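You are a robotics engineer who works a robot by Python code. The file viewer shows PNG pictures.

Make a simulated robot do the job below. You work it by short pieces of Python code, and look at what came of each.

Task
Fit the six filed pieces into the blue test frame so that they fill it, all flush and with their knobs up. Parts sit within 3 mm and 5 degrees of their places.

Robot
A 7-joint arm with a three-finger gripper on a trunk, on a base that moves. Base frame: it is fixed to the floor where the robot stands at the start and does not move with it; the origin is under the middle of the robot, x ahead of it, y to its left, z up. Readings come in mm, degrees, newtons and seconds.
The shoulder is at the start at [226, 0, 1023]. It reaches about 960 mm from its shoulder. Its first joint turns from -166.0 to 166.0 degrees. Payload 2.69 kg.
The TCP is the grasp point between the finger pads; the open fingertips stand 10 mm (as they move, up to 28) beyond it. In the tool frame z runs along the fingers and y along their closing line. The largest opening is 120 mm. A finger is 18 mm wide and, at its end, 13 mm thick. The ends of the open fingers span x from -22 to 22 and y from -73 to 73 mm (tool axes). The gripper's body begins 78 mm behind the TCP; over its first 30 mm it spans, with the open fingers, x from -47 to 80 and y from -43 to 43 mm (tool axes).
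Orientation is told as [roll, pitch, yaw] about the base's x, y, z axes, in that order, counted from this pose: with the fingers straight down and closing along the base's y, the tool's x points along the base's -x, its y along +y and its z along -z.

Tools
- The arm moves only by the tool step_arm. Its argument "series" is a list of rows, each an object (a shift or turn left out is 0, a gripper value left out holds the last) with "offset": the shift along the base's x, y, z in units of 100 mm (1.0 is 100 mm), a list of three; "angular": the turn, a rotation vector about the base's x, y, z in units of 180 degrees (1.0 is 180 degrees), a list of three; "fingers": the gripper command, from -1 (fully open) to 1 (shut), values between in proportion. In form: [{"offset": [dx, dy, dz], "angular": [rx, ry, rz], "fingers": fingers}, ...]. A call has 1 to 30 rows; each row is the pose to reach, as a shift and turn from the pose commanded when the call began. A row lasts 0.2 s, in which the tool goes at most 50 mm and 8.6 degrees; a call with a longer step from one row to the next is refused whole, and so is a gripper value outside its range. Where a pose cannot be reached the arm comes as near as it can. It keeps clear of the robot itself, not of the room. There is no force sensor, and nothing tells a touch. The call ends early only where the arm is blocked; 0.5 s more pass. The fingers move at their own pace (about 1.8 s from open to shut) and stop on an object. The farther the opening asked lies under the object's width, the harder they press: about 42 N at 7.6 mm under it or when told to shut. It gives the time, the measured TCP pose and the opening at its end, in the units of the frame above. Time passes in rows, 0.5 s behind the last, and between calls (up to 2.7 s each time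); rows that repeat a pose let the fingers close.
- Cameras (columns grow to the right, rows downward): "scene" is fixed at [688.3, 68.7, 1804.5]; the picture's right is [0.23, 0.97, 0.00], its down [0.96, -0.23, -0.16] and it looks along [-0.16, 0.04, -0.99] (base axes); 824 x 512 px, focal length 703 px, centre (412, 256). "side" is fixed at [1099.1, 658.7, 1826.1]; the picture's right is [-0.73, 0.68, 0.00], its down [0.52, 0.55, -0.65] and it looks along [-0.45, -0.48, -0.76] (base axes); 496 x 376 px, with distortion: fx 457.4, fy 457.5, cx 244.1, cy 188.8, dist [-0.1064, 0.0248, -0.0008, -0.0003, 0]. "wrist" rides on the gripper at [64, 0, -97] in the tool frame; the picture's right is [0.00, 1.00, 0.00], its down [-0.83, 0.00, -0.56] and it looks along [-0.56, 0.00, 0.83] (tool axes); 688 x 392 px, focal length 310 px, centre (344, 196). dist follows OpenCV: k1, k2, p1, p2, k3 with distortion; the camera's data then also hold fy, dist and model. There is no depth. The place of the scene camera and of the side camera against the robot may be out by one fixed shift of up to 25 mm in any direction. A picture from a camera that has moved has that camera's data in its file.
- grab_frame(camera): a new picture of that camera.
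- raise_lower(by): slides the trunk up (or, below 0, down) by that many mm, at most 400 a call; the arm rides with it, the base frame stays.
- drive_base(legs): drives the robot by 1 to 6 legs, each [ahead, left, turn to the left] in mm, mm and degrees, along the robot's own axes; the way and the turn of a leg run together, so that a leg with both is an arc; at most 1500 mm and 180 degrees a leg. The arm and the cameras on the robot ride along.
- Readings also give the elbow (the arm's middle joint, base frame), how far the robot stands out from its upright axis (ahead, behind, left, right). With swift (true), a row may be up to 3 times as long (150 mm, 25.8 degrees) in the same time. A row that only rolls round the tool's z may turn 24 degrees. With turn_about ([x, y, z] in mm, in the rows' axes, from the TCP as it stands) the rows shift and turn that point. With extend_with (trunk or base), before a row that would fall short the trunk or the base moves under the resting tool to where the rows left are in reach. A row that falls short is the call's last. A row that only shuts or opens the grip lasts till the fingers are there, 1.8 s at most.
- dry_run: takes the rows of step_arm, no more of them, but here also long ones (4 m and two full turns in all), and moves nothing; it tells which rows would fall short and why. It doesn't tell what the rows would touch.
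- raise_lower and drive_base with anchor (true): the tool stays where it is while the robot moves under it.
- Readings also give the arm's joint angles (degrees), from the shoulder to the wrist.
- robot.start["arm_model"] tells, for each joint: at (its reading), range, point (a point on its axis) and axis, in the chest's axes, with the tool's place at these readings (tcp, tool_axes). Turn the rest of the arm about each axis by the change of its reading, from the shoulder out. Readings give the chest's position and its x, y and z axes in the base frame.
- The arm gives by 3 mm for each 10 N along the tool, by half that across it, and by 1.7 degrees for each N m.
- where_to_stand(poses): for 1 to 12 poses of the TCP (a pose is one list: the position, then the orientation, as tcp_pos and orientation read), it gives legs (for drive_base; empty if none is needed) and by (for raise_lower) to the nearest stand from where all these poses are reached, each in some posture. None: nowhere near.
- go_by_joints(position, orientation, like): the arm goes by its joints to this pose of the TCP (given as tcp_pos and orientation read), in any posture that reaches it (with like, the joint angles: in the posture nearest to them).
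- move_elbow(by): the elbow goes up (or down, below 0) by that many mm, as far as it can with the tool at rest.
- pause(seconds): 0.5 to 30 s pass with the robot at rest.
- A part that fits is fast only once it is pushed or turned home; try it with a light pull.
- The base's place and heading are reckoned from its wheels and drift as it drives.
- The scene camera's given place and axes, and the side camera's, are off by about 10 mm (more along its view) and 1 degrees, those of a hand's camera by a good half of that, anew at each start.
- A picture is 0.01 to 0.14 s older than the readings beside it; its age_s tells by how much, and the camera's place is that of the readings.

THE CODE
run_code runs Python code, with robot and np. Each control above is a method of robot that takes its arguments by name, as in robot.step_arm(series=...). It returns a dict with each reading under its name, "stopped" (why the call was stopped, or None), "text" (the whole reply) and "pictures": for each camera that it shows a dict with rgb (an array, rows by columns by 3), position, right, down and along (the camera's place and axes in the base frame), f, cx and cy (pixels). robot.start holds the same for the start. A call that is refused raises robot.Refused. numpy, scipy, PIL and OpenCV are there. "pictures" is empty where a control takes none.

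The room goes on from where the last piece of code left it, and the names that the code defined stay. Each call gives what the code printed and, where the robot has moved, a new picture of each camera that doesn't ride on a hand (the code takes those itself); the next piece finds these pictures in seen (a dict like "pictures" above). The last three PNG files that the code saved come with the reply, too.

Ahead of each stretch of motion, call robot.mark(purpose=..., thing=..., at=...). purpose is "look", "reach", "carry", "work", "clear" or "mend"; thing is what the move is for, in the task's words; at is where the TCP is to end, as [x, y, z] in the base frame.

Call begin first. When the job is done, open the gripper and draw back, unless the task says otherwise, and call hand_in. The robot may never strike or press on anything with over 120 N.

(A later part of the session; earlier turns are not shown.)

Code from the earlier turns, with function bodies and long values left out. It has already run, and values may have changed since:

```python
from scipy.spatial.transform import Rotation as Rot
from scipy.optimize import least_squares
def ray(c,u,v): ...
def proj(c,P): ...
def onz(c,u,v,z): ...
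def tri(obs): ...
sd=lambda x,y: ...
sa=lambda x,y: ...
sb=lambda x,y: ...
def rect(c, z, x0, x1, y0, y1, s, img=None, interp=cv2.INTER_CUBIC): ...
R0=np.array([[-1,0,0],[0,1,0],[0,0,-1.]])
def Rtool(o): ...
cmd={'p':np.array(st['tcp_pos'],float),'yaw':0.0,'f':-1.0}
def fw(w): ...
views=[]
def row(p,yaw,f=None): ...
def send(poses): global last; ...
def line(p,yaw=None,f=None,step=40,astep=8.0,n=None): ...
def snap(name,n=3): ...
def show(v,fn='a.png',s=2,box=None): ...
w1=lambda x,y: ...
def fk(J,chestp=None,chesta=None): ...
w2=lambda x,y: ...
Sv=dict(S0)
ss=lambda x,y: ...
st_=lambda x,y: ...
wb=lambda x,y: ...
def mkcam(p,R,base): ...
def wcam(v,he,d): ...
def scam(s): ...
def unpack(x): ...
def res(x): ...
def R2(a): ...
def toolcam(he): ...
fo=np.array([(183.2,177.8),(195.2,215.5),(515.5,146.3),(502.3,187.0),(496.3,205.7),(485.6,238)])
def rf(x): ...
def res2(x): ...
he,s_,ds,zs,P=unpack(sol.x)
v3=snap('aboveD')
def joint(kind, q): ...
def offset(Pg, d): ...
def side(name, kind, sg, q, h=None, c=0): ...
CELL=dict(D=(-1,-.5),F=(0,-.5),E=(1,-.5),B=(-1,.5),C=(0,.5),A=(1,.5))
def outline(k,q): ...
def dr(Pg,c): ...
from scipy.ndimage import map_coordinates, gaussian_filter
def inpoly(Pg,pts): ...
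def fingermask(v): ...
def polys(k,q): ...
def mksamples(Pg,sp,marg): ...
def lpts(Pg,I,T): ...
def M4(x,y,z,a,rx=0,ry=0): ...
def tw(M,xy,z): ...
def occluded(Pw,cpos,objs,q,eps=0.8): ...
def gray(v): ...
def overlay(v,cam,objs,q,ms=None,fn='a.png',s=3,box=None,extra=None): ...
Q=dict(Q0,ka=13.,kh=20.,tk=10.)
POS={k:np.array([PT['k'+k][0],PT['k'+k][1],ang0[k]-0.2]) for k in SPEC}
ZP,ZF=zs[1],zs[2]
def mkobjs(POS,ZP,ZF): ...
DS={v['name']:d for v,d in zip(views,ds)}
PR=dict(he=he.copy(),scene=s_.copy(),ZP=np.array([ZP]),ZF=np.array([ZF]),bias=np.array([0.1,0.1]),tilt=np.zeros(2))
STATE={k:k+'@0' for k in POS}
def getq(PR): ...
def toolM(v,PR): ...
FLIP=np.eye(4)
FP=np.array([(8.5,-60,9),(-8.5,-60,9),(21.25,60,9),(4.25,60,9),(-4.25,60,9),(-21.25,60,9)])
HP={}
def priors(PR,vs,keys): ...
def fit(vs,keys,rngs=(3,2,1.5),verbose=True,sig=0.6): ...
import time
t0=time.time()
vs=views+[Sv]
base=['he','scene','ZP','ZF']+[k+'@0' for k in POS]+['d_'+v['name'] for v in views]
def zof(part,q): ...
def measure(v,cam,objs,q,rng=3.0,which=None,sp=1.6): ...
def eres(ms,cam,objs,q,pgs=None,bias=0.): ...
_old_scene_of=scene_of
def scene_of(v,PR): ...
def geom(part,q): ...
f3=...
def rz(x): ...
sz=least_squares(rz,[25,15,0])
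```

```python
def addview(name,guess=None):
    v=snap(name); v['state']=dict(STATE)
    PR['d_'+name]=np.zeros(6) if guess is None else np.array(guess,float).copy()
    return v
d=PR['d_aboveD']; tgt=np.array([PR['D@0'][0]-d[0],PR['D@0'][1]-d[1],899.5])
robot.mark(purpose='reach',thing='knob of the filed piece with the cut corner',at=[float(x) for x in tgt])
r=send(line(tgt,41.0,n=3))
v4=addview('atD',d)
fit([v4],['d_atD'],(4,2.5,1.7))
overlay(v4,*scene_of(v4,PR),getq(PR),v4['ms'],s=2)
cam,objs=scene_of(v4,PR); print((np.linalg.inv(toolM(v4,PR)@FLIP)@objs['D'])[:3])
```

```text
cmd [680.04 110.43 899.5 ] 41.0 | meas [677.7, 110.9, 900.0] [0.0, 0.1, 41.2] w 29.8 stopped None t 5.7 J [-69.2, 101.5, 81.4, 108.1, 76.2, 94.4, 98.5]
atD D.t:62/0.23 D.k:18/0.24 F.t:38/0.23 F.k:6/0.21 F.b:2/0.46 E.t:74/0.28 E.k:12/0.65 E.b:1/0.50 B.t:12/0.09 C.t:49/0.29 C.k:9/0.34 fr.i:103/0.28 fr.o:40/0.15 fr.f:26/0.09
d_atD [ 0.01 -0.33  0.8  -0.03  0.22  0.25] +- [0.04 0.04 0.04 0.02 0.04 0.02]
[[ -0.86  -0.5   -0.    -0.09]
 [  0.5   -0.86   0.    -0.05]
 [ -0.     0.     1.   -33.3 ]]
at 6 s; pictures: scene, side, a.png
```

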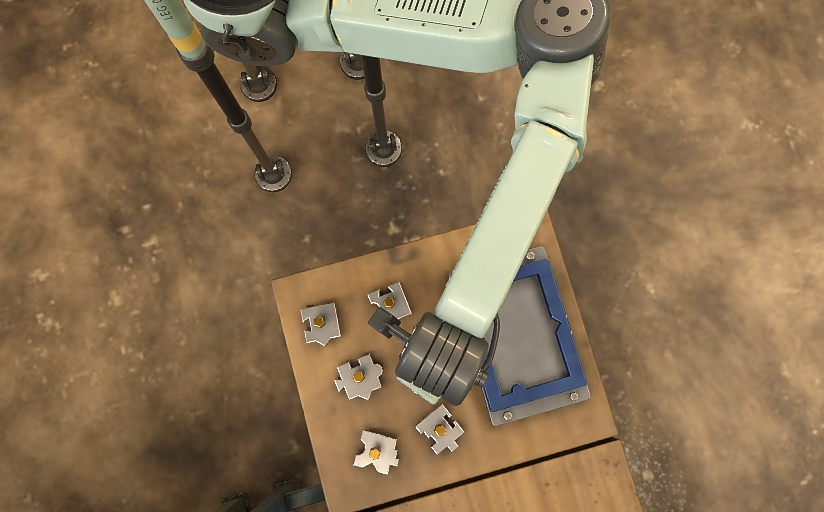

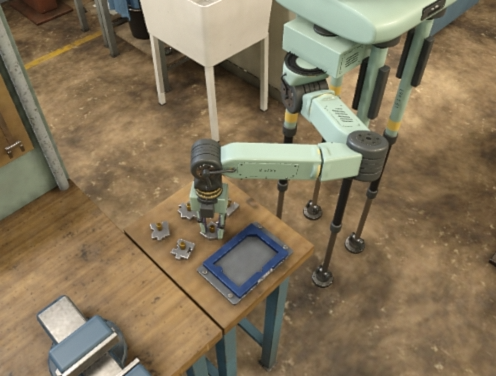

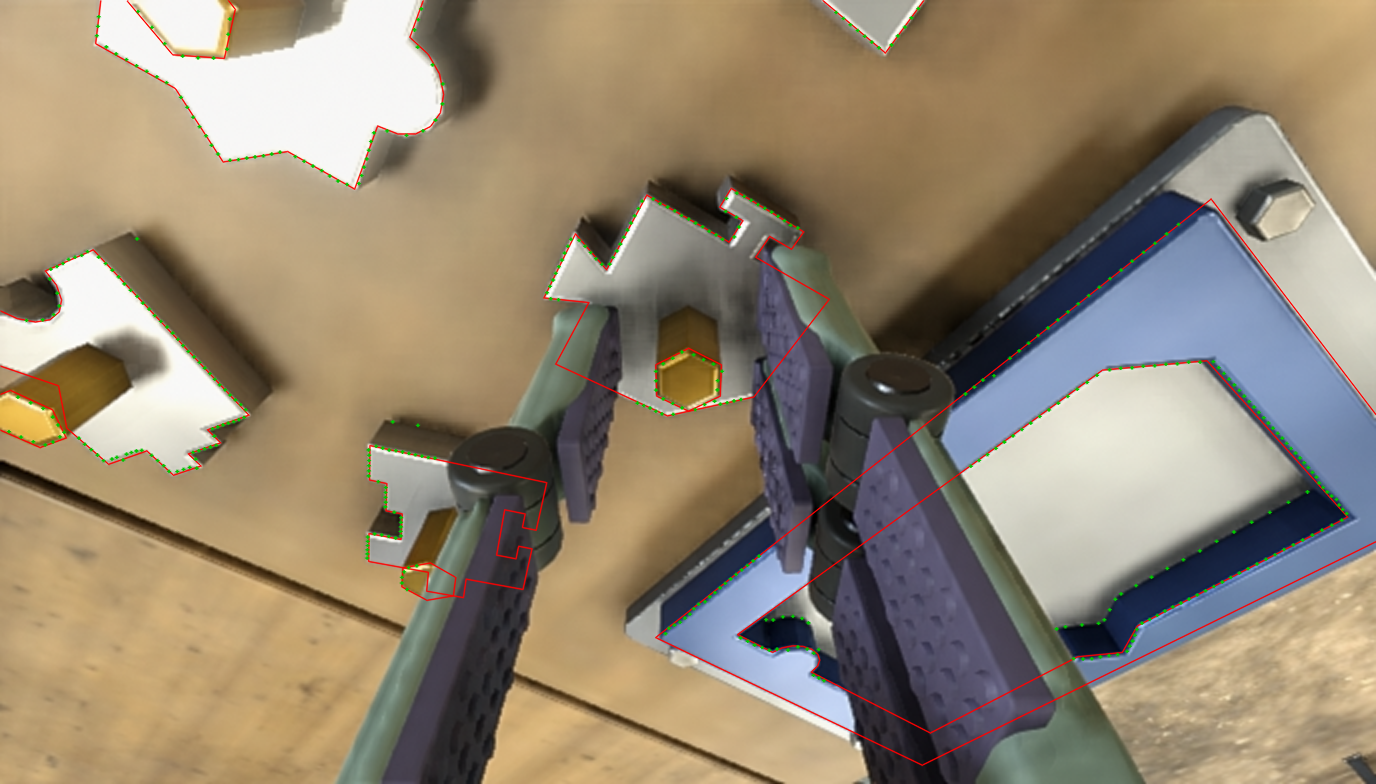

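```python
g=robot.grab_frame(camera='wrist'); print(g['text'], g['taken'])
im=g['pictures']['wrist']['rgb'].astype(float); print(np.abs(im-v4['rgb']).mean(), g['pictures']['wrist']['position'], v4['position'])
robot.mark(purpose='reach',thing='knob of the filed piece with the cut corner',at=[float(x) for x in cmd['p']])
r=send([(cmd['p'],cmd['yaw'],1.0)])
v5=addview('gripD',PR['d_atD']); show(v5,s=2); print(r['text'])
```

```text
taken 
4.755995227548383 [631.5  69.2 997.4] [631.5  69.2 997.4]
cmd [680.04 110.43 899.5 ] 41.0 | meas [677.7, 110.1, 900.2] [0.0, 0.0, 41.2] w 13.2 stopped None t 6.9 J [-69.3, 101.6, 81.5, 108.4, 76.4, 94.3, 98.3]
clock: 6.9
tcp_pos: [677.7, 110.1, 900.2]
orientation: [0.0, 0.0, 41.2]
width: 13.2
joint angles: [-69.3, 101.6, 81.5, 108.4, 76.4, 94.3, 98.3]
elbow: [381.8, 317.5, 1101.8]
joints allow a turn about the tool's z of: [70.0, -180.0]
trunk travel left (down, up): [-600.0, 13.0]
robot x, y, heading: [-3.6, -1.0, -0.2]
stands out: [729.0, 306.0, 388.0, 306.0]
chest position: [125.2, 0.1, 1022.0]
chest axes: [[1.0, 0.0, 0.0], [0.0, 1.0, 0.0], [0.0, 0.0, 1.0]]
at 7 s; pictures: scene, side, a.png
```

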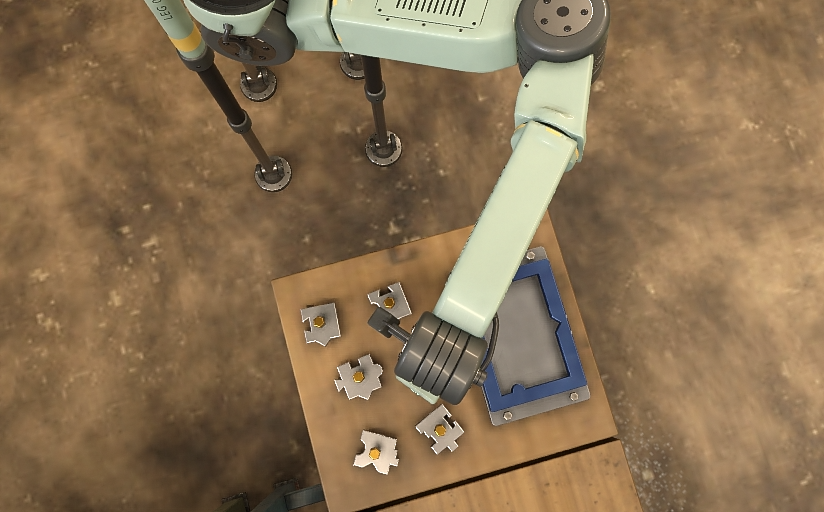

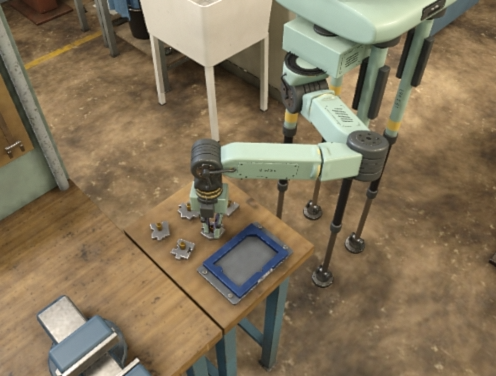

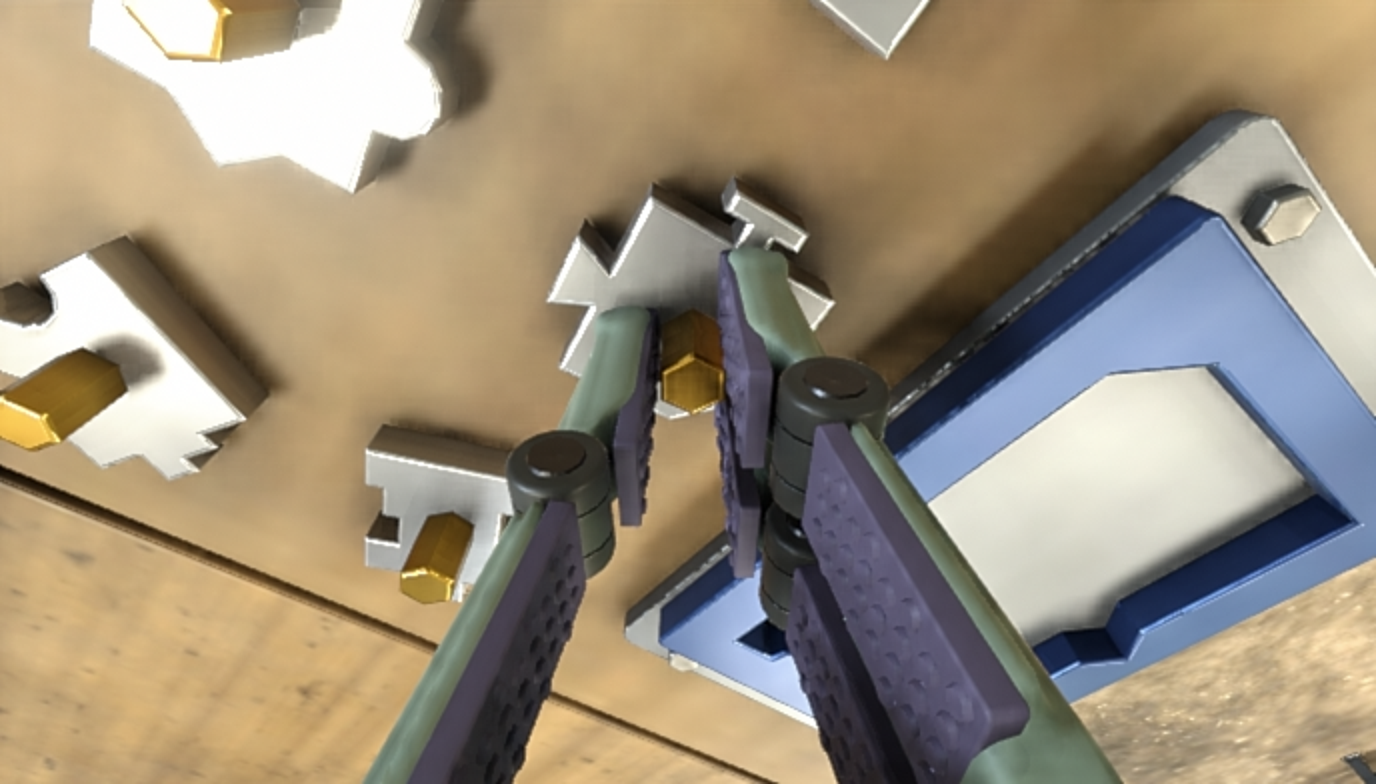

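```python
def FM_CLOSED(w):
    return [[(297,154),(328,152),(331,160),(330,200),(323,264),(308,266),(305,280),(293,290),(270,392),(180,392),(256,256),(253,232),(262,217),(279,212),(294,172)],
            [(359,124),(394,123),(397,143),(412,177),(436,181),(445,197),(443,220),(563,392),(408,392),(393,318),(380,305),(379,282),(366,289),(357,225),(357,205),(362,200),(358,150)]]
def handpose(v,k):
    cam,objs=scene_of(v,PR); M=np.linalg.inv(toolM(v,PR)@FLIP)@objs[k]
    return np.array([M[0,3],M[1,3],M[2,3],np.degrees(np.arctan2(M[1,0],M[0,0])),0,0])
views.pop()
v5=addview('gripD',PR['d_atD']); v5['skip']=['D']
fit([v5],['d_gripD'],(5,3,1.7))
PR['D@h']=handpose(v5,'D'); v5['skip']=[]; STATE['D']='D@h'; v5['state']=dict(STATE)
HP['D@h']=(PR['D@h'].copy(),np.array([2,2,0.1,3,0.2,0.2]))
fit([v5],['D@h'],(4,2.5,1.7))
overlay(v5,*scene_of(v5,PR),getq(PR),v5['ms'],s=7,box=(255,70,435,220))
overlay(v5,*scene_of(v5,PR),getq(PR),v5['ms'],s=2,fn='b.png')
```

```text
gripD F.t:51/0.38 F.k:18/0.46 F.b:4/0.30 E.t:74/0.20 E.k:11/0.77 E.b:1/0.50 B.t:12/0.95 C.t:50/0.29 C.k:9/0.53 fr.i:102/0.21 fr.o:43/0.11 fr.f:20/0.15
d_gripD [-0.02 -0.6  -0.9   0.08  0.12  0.21] +- [0.05 0.05 0.04 0.03 0.04 0.02]
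gripD D.t:76/0.17 D.k:10/0.08 F.t:50/0.37 F.k:18/0.45 F.b:4/0.30 E.t:74/0.20 E.k:11/0.74 E.b:1/0.51 B.t:12/0.95 C.t:50/0.29 C.k:9/0.54 fr.i:102/0.22 fr.o:43/0.11 fr.f:20/0.16
D@h [ -0.21   0.89 -31.61 150.04   0.03  -0.01] +- [0.07 0.06 0.09 0.15 0.18 0.18]
at 7 s; pictures: a.png, b.png
```

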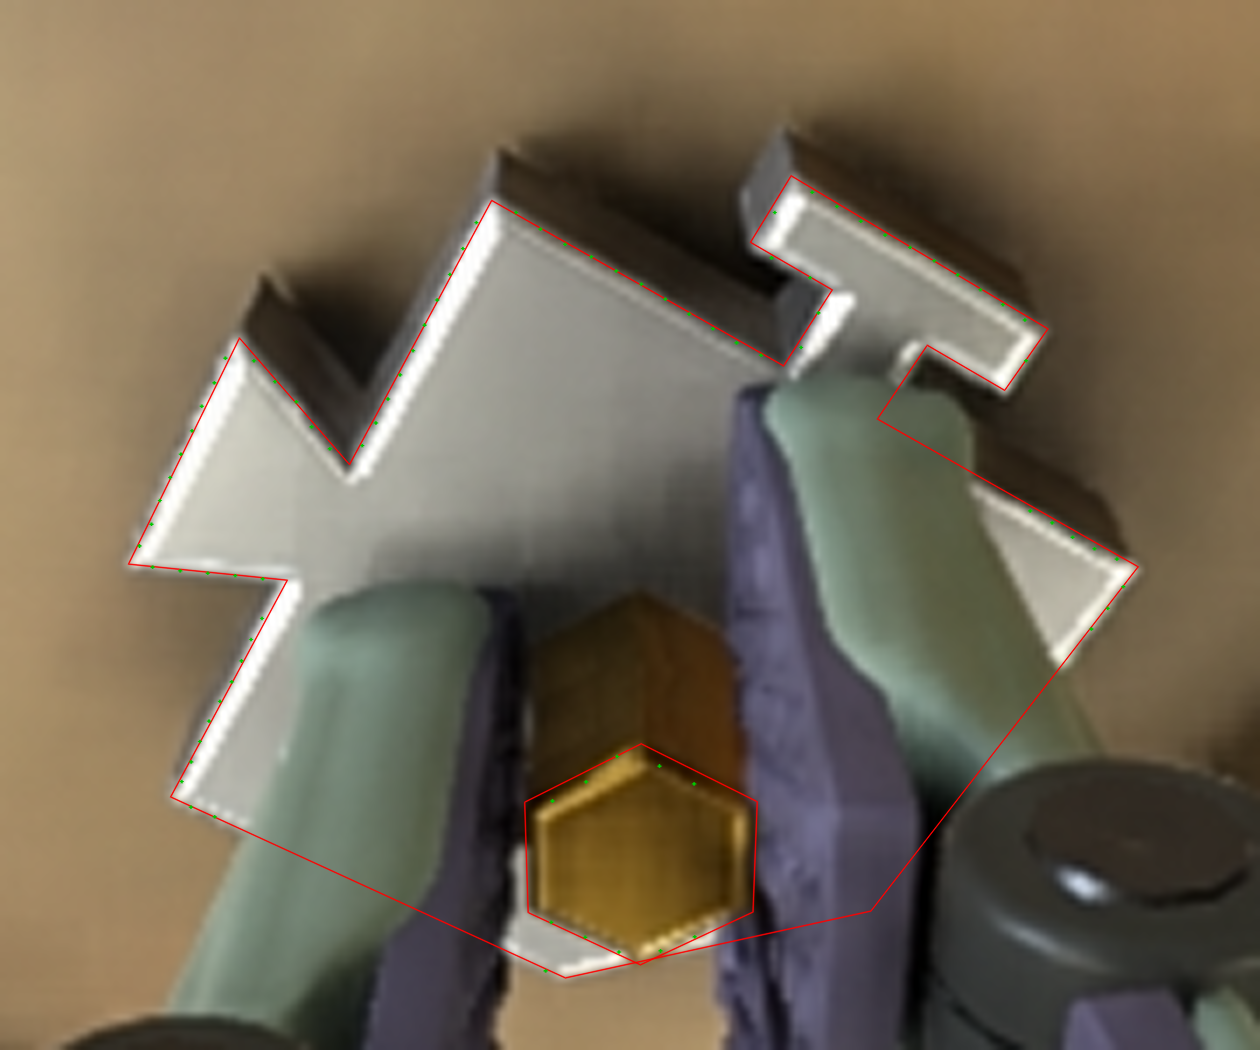

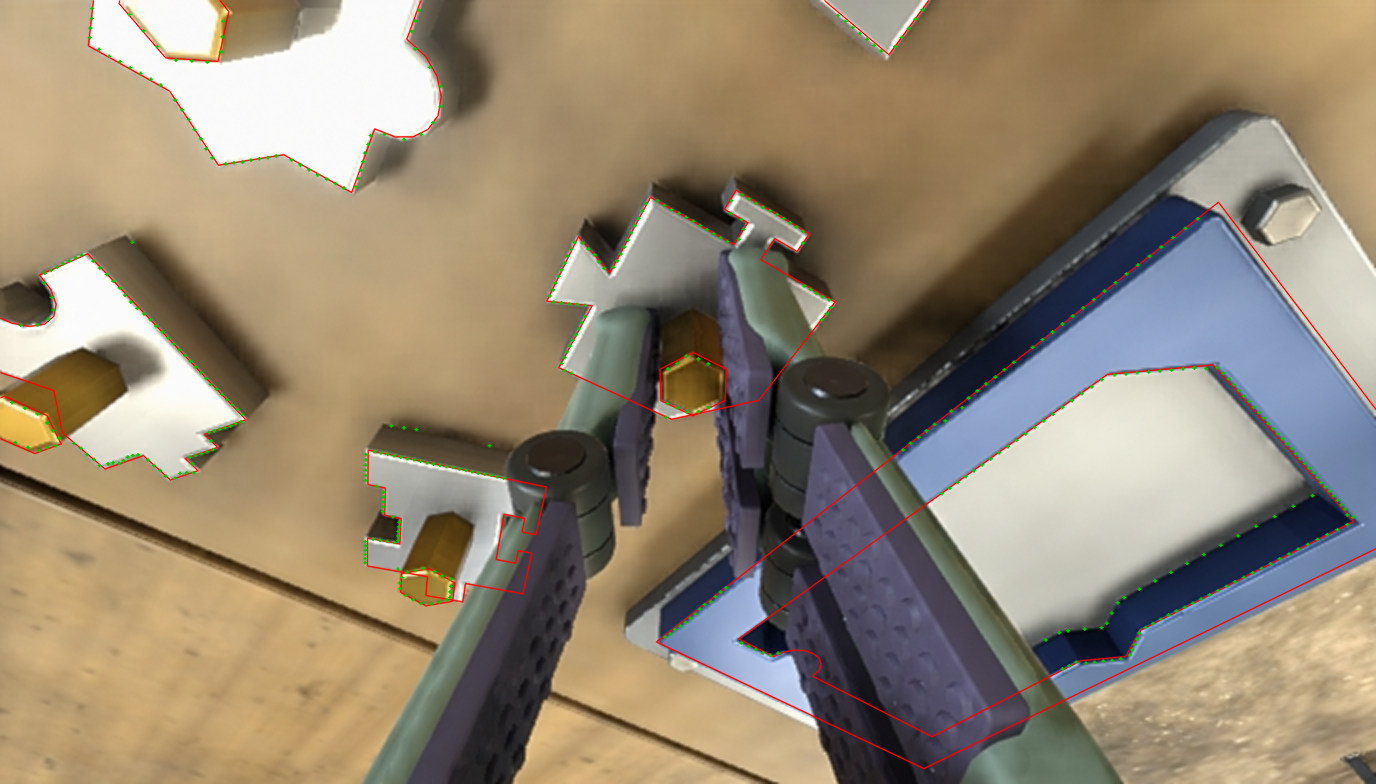

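```python
for v in views[:5]: v['loose']=v['name']!='start'
def priors(PR,vs,keys):
    o=[]
    if 'he' in keys: o+=[((proj(toolcam(PR['he']),FP)-fo)/0.4).ravel(),PR['he'][3:]/0.4]
    for v in vs:
        if v['name']=='scene': o+=[PR['scene'][:3]/20,PR['scene'][3:]]; continue
        d=PR['d_'+v['name']]; lo=v.get('loose')
        o+=[d[:3]/(1.5 if lo else 0.7),(v['cp']+d[:3]-v['tcp'])/2.0,(d[3:]-(v['ori']-[0,0,v['cyaw']]+180)%360+180)/(0.25 if lo else 0.15)]
    for k in keys:
        if k[:2]=='q_': o.append((PR[k]-Q[k[2:]])/(0.02 if k=='q_L' else 0.5))
        if k=='bias': o.append((PR[k]-0.15)/0.1)
        if '@f' in k: o.append(PR[k]/[1,1,1.5,0.3])
        if k in HP: o.append((PR[k]-HP[k][0])/HP[k][1])
    return np.concatenate(o)
vs=views+[Sv]
base=['he','scene','ZP','ZF']+[k+'@0' for k in POS]+['d_'+v['name'] for v in views]
HP['D@h']=(PR['D@h'].copy(),np.array([2,2,0.3,3,0.2,0.2]))
fit(vs,base+['D@h','bias']+['q_'+k for k in Q],(2,1.7))
def target(k,h,dz,yaw_near,off=(0,0,0)):
    # true tool pose that puts piece k (hand pose h) over its cell with its top dz above the frame top
    f=PR['frame@0']; c=np.array(CELL[k])*PR['q_L'][0]+off[:2]
    pc=f[:2]+R2(f[2])@c; yaw=f[2]+off[2]-h[3]; yaw+=360*np.round((yaw_near-yaw)/360)
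    return np.r_[pc-R2(yaw)@h[:2],PR['ZF'][0]+dz-h[2]],yaw
print(target('D',PR['D@h'],11.2+4,212))
```

```text
start E.t:92/0.08 E.k:15/0.15 E.b:18/0.28 B.t:26/0.07 B.b:5/0.12 C.t:13/0.10 C.b:4/0.31 A.t:66/0.10 A.k:2/0.16 A.b:15/0.25 fr.i:10/0.20 fr.o:24/0.07
in1 D.t:98/0.09 D.k:8/0.27 D.b:13/0.12 F.t:64/0.11 F.k:16/0.25 F.b:15/0.10 E.t:91/0.11 E.k:16/0.17 E.b:20/0.18 B.t:114/0.11 B.k:18/0.15 B.b:1/0.19 C.t:121/0.15 C.k:18/0.31 C.b:14/0.17 A.t:120/0.13 A.k:16/0.23 fr.i:73/0.11 fr.o:57/0.07 fr.f:17/0.12
in2 D.t:127/0.11 D.k:18/0.27 D.b:1/0.07 F.t:120/0.12 F.k:18/0.24 F.b:15/0.16 E.t:68/0.17 E.k:18/0.23 E.b:2/0.10 B.t:46/0.17 B.k:5/0.38 C.t:121/0.14 C.k:12/0.37 C.b:1/0.15 fr.i:117/0.11 fr.o:70/0.11 fr.f:18/0.14
aboveD D.t:97/0.14 D.k:17/0.22 F.t:47/0.14 F.b:5/0.28 E.t:90/0.22 E.k:18/0.36 E.b:3/0.28 B.t:13/0.05 C.t:50/0.15 C.k:9/0.16 fr.i:62/0.09 fr.o:44/0.19 fr.f:19/0.06
atD D.t:61/0.14 D.k:18/0.27 F.t:38/0.10 F.k:6/0.22 F.b:3/0.53 E.t:73/0.19 E.k:12/0.12 E.b:1/0.29 B.t:12/0.13 C.t:49/0.23 C.k:9/0.30 fr.i:105/0.09 fr.o:41/0.09 fr.f:26/0.07
gripD D.t:76/0.12 D.k:10/0.11 F.t:53/0.14 F.k:18/0.12 F.b:4/0.27 E.t:73/0.18 E.k:11/0.27 E.b:2/0.17 B.t:13/0.20 C.t:50/0.22 C.k:9/0.21 fr.i:103/0.08 fr.o:43/0.07 fr.f:21/0.10
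scene D.t:127/0.11 D.k:18/0.29 F.t:127/0.16 F.k:18/0.13 E.t:104/0.15 E.k:18/0.18 B.t:114/0.10 B.k:18/0.15 C.t:121/0.12 C.k:18/0.23 A.t:120/0.12 A.k:18/0.13 fr.i:121/0.20 fr.o:64/0.12
he [ 3.26 -0.48  7.13 -0.19 -0.2   0.03] +- [0.17 0.25 0.15 0.08 0.08 0.08]
scene [-10.75   1.7   -6.75   0.77  -0.59   0.09] +- [4.42 0.41 0.99 0.   0.27 0.1 ]
ZP [867.56] +- [0.46]
ZF [875.35] +- [0.47]
D@0 [ 679.79  110.19 -168.94] +- [0.43 0.42 0.13]
F@0 [768.52 100.34 -65.14] +- [0.47 0.47 0.16]
E@0 [ 777.     13.17 -118.5 ] +- [0.46 0.46 0.14]
B@0 [595.73  74.07 -81.91] +- [0.4  0.41 0.15]
C@0 [679.29  14.32 -82.59] +- [0.42 0.4  0.12]
A@0 [598.97 -19.97  88.13] +- [0.41 0.4  0.2 ]
frame@0 [674.54 231.55   2.48] +- [0.52 0.48 0.1 ]
d_start [-0.27  0.45  0.21 -0.02  0.04  0.06] +- [0.51 0.49 0.53 0.09 0.09 0.08]
d_in1 [ 1.46  1.4   0.72 -0.13  0.01 -0.16] +- [0.41 0.4  0.44 0.08 0.09 0.08]
d_in2 [-0.98 -0.16  0.55 -0.17 -0.12 -0.09] +- [0.41 0.41 0.41 0.09 0.09 0.08]
d_aboveD [-0.25 -0.3  -0.94 -0.07 -0.04  0.04] +- [0.42 0.41 0.41 0.08 0.09 0.08]
d_atD [-0.13 -0.12  1.24  0.02  0.11  0.25] +- [0.42 0.41 0.41 0.08 0.09 0.08]
d_gripD [-0.43 -0.35 -0.35  0.09  0.05  0.31] +- [0.42 0.41 0.41 0.08 0.08 0.08]
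D@h [ -0.21   0.86 -31.58 150.     0.05   0.03] +- [0.13 0.09 0.21 0.16 0.18 0.18]
bias [0.19 0.2 ] +- [0.04 0.03]
{'L': 46.0, 'g': 0.39, 'gf': 0.17, 'dn': 4.96, 'dh': 8.85, 'dd': 8.97, 'tn': 3.64, 'th': 9.15, 't1': 4.46, 'td': 9.5, 'sh': 5.86, 'sd': 9.05, 'vh': 9.89, 'vd': 8.9, 'ph': 10.1, 'pm': 0.19, 'p1': 4.47, 'pd': 8.79, 'rh': 8.92, 'rd': 8.79, 'ch': 15.79, 'fo': 18.62, 'ka': 12.93, 'kh': 20.14, 'tk': 11.17, 'bp': 0.23, 'bf': 0.5, 'bk': 0.4, 'tf': 11.35, 'bo': 1.12}
(array([628.93, 207.19, 922.13]), np.float64(212.47521108537077))
at 7 s; pictures: none, as the robot has not moved
```

```python
def arc(p1,yaw1,zc,f=None,up=14,down=10,astep=8.2,step=30,nmin=5,f0=None):
    # rise, cross at about zc while turning, and come down vertically onto p1
    p0=cmd['p'].copy(); y0=cmd['yaw']; p1=np.array(p1,float)
    Ld=np.linalg.norm((p1-p0)[:2]); A=abs(yaw1-y0)
    def prof(n):
        w=np.ones(n); w[0]=w[-1]=0.5
        if n>6: w[0]=w[-1]=0.45; w[1]=w[-2]=0.85
        return np.cumsum(w)/w.sum()
    n=nmin
    while np.diff(np.r_[0,prof(n)]).max()*A>astep or np.diff(np.r_[0,prof(n)]).max()*Ld>step: n+=1
    s=prof(n); out=[(p0+[0,0,up],y0,f0 if f0 is not None else f)]
    za,zb=p0[2]+up,p1[2]+down
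    for i,si in enumerate(s):
        z=zc
        if i==0: z=za+(zc-za)*0.7
        if i==n-2: z=zb+(zc-zb)*0.75
        if i==n-1: z=zb
        xy=p0[:2]+(p1-p0)[:2]*si
        out.append((np.r_[xy,z],y0+(yaw1-y0)*si,f))
    if down: out+=[(p1+[0,0,down*0.25],yaw1,f),(p1,yaw1,f)] if down>6 else [(p1,yaw1,f)]
    return out
tp,ty=target('D',PR['D@h'],11.2+4,212)
path=arc(tp,ty-0.2,938)
print(len(path), robot.dry_run(series=[row(*a) for a in path])['text'])
robot.mark(purpose='carry',thing='filed piece with the cut corner',at=[float(tp[0]),float(tp[1]),float(tp[2]-15)])
r=send(path)
```

```text
26 every row is in reach
cmd [628.93 207.19 922.13] 212.28 | meas [629.0, 207.4, 921.7] [0.2, -0.1, -147.8] w 13.2 stopped None t 12.4 J [-84.9, 107.8, 82.1, 109.7, 70.4, 91.0, -58.3]
at 12 s; pictures: scene, side
```

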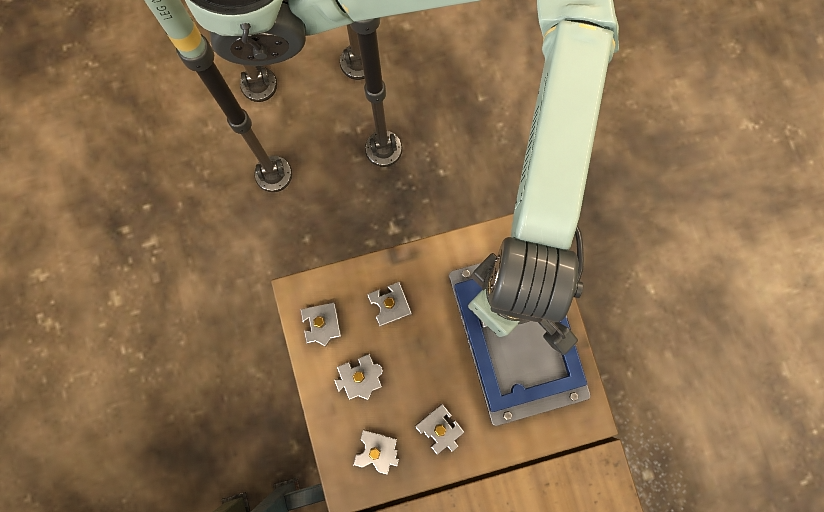

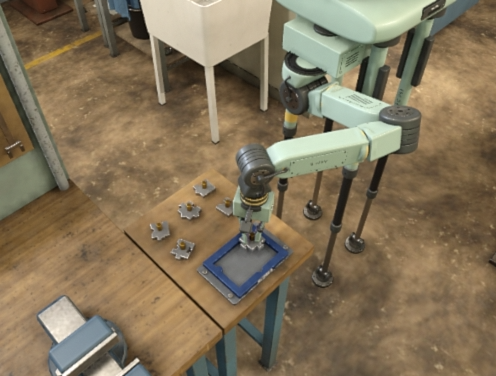

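```python
def rel(v,k):
    cam,objs=scene_of(v,PR); M=np.linalg.inv(objs['frame'])@objs[k]; c=np.array(CELL[k])*PR['q_L'][0]
    return np.array([M[0,3]-c[0],M[1,3]-c[1],M[2,3],np.degrees(np.arctan2(M[1,0],M[0,0])),np.degrees(M[2,1]),np.degrees(-M[2,0])])
v6=addview('hovD')
PR['D@h2']=PR['D@h'].copy(); HP['D@h2']=(PR['D@h'].copy(),np.array([1,1,0.2,2,0.3,0.3])); STATE['D']='D@h2'; v6['state']=dict(STATE)
fit([v6],['d_hovD','D@h2'],(6,4,2.5,1.7))
print('rel',rel(v6,'D'))
overlay(v6,*scene_of(v6,PR),getq(PR),v6['ms'],s=2.4)
```

```text
hovD D.t:77/0.26 D.k:10/0.40 F.t:15/0.37 F.b:1/0.43 B.t:40/0.18 B.b:14/0.19 C.t:72/0.24 C.k:13/0.42 C.b:10/0.14 A.t:92/0.43 A.k:17/0.21 A.b:18/0.41 fr.i:64/0.23 fr.o:96/0.19 fr.f:22/1.01
d_hovD [ 1.59  1.37 -0.58 -0.24 -0.23  0.12] +- [0.12 0.05 0.07 0.02 0.06 0.02]
D@h2 [ -0.07   0.95 -31.5  149.1   -0.08   0.01] +- [0.08 0.06 0.17 0.17 0.27 0.25]
rel [ 1.69  1.01 14.71 -0.98 -0.18 -0.19]
at 12 s; pictures: a.png
```

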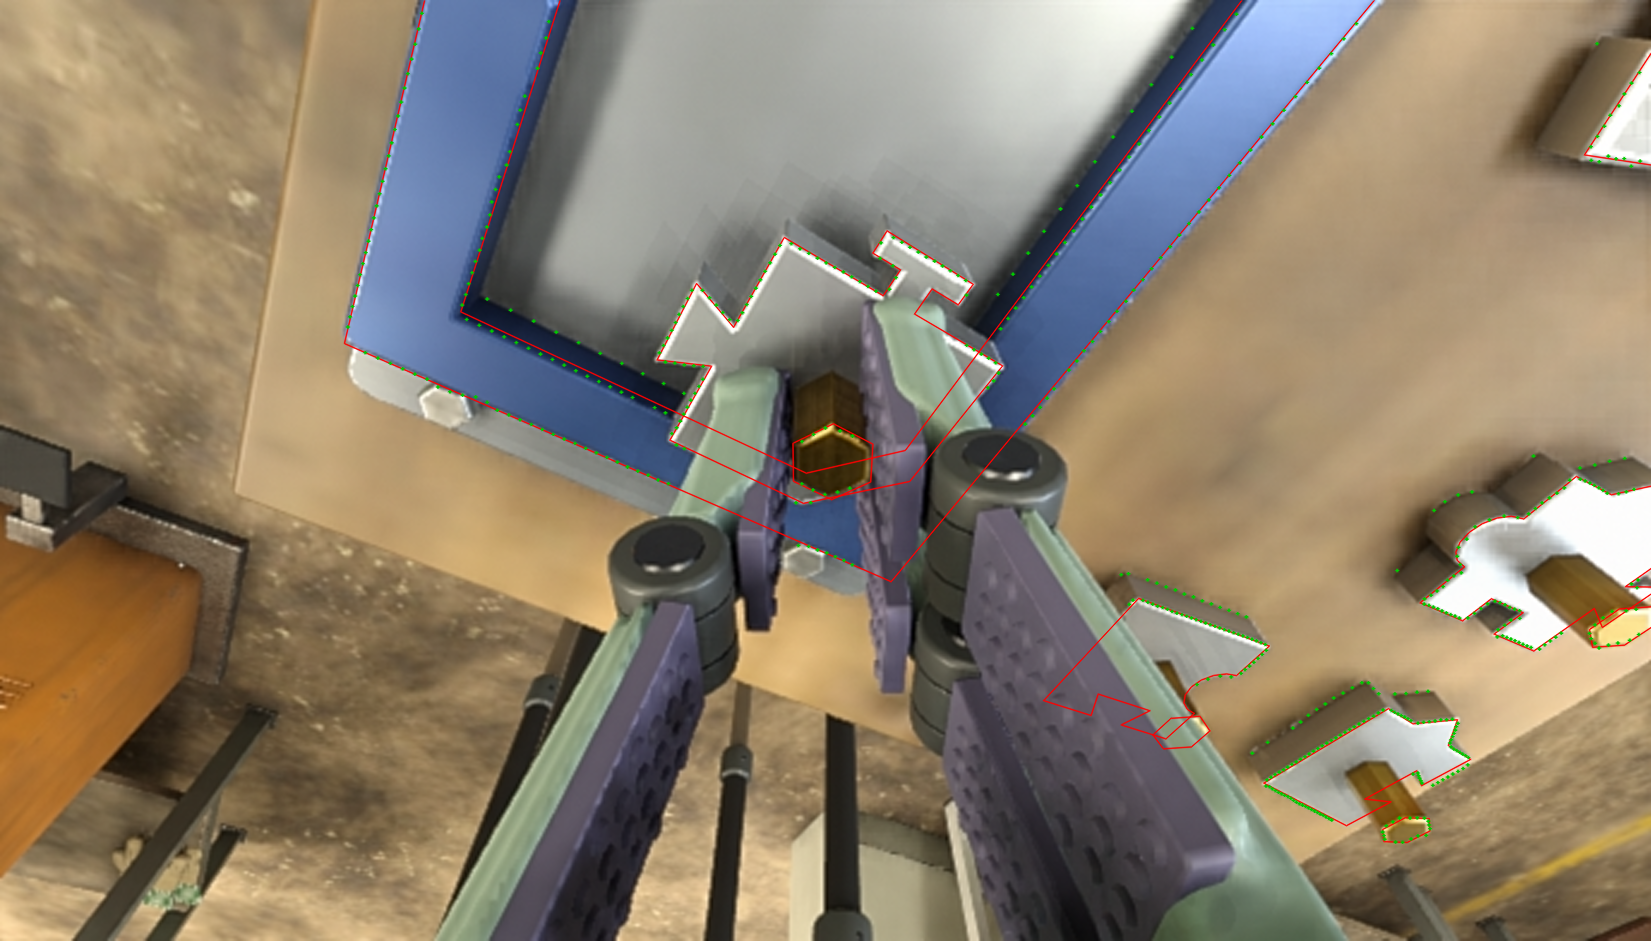

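```python
vs=views+[Sv]
base=['he','scene','ZP','ZF']+[k+'@0' for k in POS]+['d_'+v['name'] for v in views]
fit(vs,base+['D@h','D@h2','bias']+['q_'+k for k in Q],(2.5,2))
print('rel',rel(v6,'D'))
overlay(v6,*scene_of(v6,PR),getq(PR),v6['ms'],s=8,box=(135,60,315,215))
overlay(v6,*scene_of(v6,PR),getq(PR),v6['ms'],s=8,box=(350,20,530,190),fn='b.png')
show(v6,'c.png',8,(135,60,315,215))
```

```text
start E.t:92/0.08 E.k:16/0.18 E.b:18/0.25 B.t:26/0.06 B.b:5/0.07 C.t:14/0.11 C.b:4/0.32 A.t:66/0.11 A.k:2/0.15 A.b:15/0.25 fr.i:10/0.29 fr.o:24/0.10
in1 D.t:98/0.09 D.k:8/0.27 D.b:13/0.11 F.t:64/0.11 F.k:16/0.22 F.b:15/0.10 E.t:91/0.09 E.k:16/0.17 E.b:21/0.17 B.t:114/0.10 B.k:18/0.26 B.b:1/0.11 C.t:121/0.17 C.k:18/0.36 C.b:14/0.11 A.t:120/0.14 A.k:16/0.17 fr.i:73/0.11 fr.o:57/0.06 fr.f:17/0.10
in2 D.t:127/0.10 D.k:18/0.31 D.b:2/1.21 F.t:120/0.11 F.k:18/0.29 F.b:15/0.19 E.t:68/0.16 E.k:18/0.21 E.b:2/0.12 B.t:46/0.17 B.k:5/0.33 C.t:121/0.16 C.k:12/0.40 C.b:1/0.18 fr.i:118/0.11 fr.o:162/0.29 fr.f:18/0.15
aboveD D.t:97/0.13 D.k:17/0.27 F.t:47/0.14 F.b:5/0.23 E.t:90/0.24 E.k:18/0.49 E.b:3/0.43 B.t:13/0.06 C.t:50/0.13 C.k:9/0.22 fr.i:60/0.11 fr.o:155/0.60 fr.f:19/0.05
atD D.t:62/0.13 D.k:18/0.35 F.t:38/0.11 F.k:6/0.22 F.b:3/0.55 E.t:74/0.22 E.k:12/0.31 E.b:1/0.16 B.t:12/0.14 C.t:49/0.23 C.k:9/0.13 fr.i:104/0.11 fr.o:110/0.50 fr.f:26/0.11
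gripD D.t:76/0.13 D.k:10/0.13 F.t:52/0.16 F.k:18/0.32 F.b:5/0.34 E.t:73/0.23 E.k:11/0.24 E.b:2/0.12 B.t:13/0.18 C.t:50/0.22 C.k:9/0.20 fr.i:103/0.10 fr.o:104/0.48 fr.f:21/0.07
hovD D.t:77/0.23 D.k:10/0.35 F.t:15/0.28 F.b:1/0.23 B.t:40/0.17 B.b:15/0.15 C.t:72/0.24 C.k:13/0.45 C.b:11/0.22 A.t:93/0.34 A.k:17/0.28 A.b:18/0.42 fr.i:66/0.18 fr.o:96/0.29 fr.f:22/1.16
scene D.t:127/0.10 D.k:18/0.36 F.t:127/0.12 F.k:18/0.17 E.t:104/0.16 E.k:18/0.16 B.t:114/0.10 B.k:18/0.15 C.t:121/0.12 C.k:18/0.22 A.t:120/0.12 A.k:18/0.18 fr.i:123/0.46 fr.o:233/0.25
he [ 3.34 -0.76  7.15 -0.27 -0.23 -0.04] +- [0.15 0.22 0.14 0.07 0.07 0.07]
scene [-13.73  -1.88  -5.28   0.97  -0.77   0.14] +- [4.21 3.28 0.88 0.2  0.26 0.09]
ZP [867.59] +- [0.39]
ZF [875.65] +- [0.39]
D@0 [ 679.55  110.05 -168.85] +- [0.35 0.35 0.13]
F@0 [768.44 100.28 -65.19] +- [0.38 0.4  0.15]
E@0 [ 777.17   12.94 -118.45] +- [0.4  0.4  0.14]
B@0 [595.4   73.78 -81.86] +- [0.34 0.35 0.14]
C@0 [679.24  14.01 -82.53] +- [0.36 0.35 0.12]
A@0 [598.8  -20.31  88.22] +- [0.37 0.35 0.18]
frame@0 [673.99 231.15   2.54] +- [0.41 0.39 0.09]
d_start [-0.6  -0.09  0.21 -0.06  0.04 -0.  ] +- [0.5  0.47 0.52 0.09 0.09 0.07]
d_in1 [ 1.11  1.34  1.12 -0.28  0.02 -0.2 ] +- [0.38 0.36 0.39 0.08 0.08 0.07]
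d_in2 [-1.4  -0.13  0.82 -0.35 -0.18 -0.1 ] +- [0.35 0.36 0.36 0.08 0.08 0.07]
d_aboveD [-0.65 -0.33 -0.67 -0.23 -0.11  0.05] +- [0.35 0.35 0.35 0.08 0.08 0.07]
d_atD [-0.49 -0.19  1.46 -0.13  0.1   0.26] +- [0.35 0.35 0.35 0.07 0.08 0.07]
d_gripD [-0.79 -0.44 -0.12 -0.04 -0.    0.32] +- [0.35 0.35 0.35 0.07 0.08 0.07]
d_hovD [ 1.19  0.71 -0.6  -0.14 -0.19  0.12] +- [0.4  0.4  0.36 0.08 0.09 0.07]
D@h [ -0.2    0.8  -31.63 150.03   0.07   0.04] +- [0.13 0.09 0.21 0.16 0.18 0.18]
D@h2 [ -0.04   0.93 -31.52 149.16  -0.06   0.01] +- [0.12 0.09 0.17 0.18 0.26 0.25]
bias [0.24 0.2 ] +- [0.04 0.03]
{'L': 46.0, 'g': 0.37, 'gf': 0.09, 'dn': 4.95, 'dh': 8.84, 'dd': 9.0, 'tn': 3.6, 'th': 9.12, 't1': 4.53, 'td': 9.5, 'sh': 5.88, 'sd': 9.05, 'vh': 9.93, 'vd': 8.9, 'ph': 10.07, 'pm': 0.19, 'p1': 4.49, 'pd': 8.82, 'rh': 8.88, 'rd': 8.83, 'ch': 15.81, 'fo': 18.43, 'ka': 12.95, 'kh': 20.09, 'tk': 11.14, 'bp': 0.23, 'bf': 0.56, 'bk': 0.43, 'tf': 11.41, 'bo': 1.22}
rel [ 1.73  0.85 14.36 -0.99 -0.08 -0.17]
at 12 s; pictures: a.png, b.png, c.png
```

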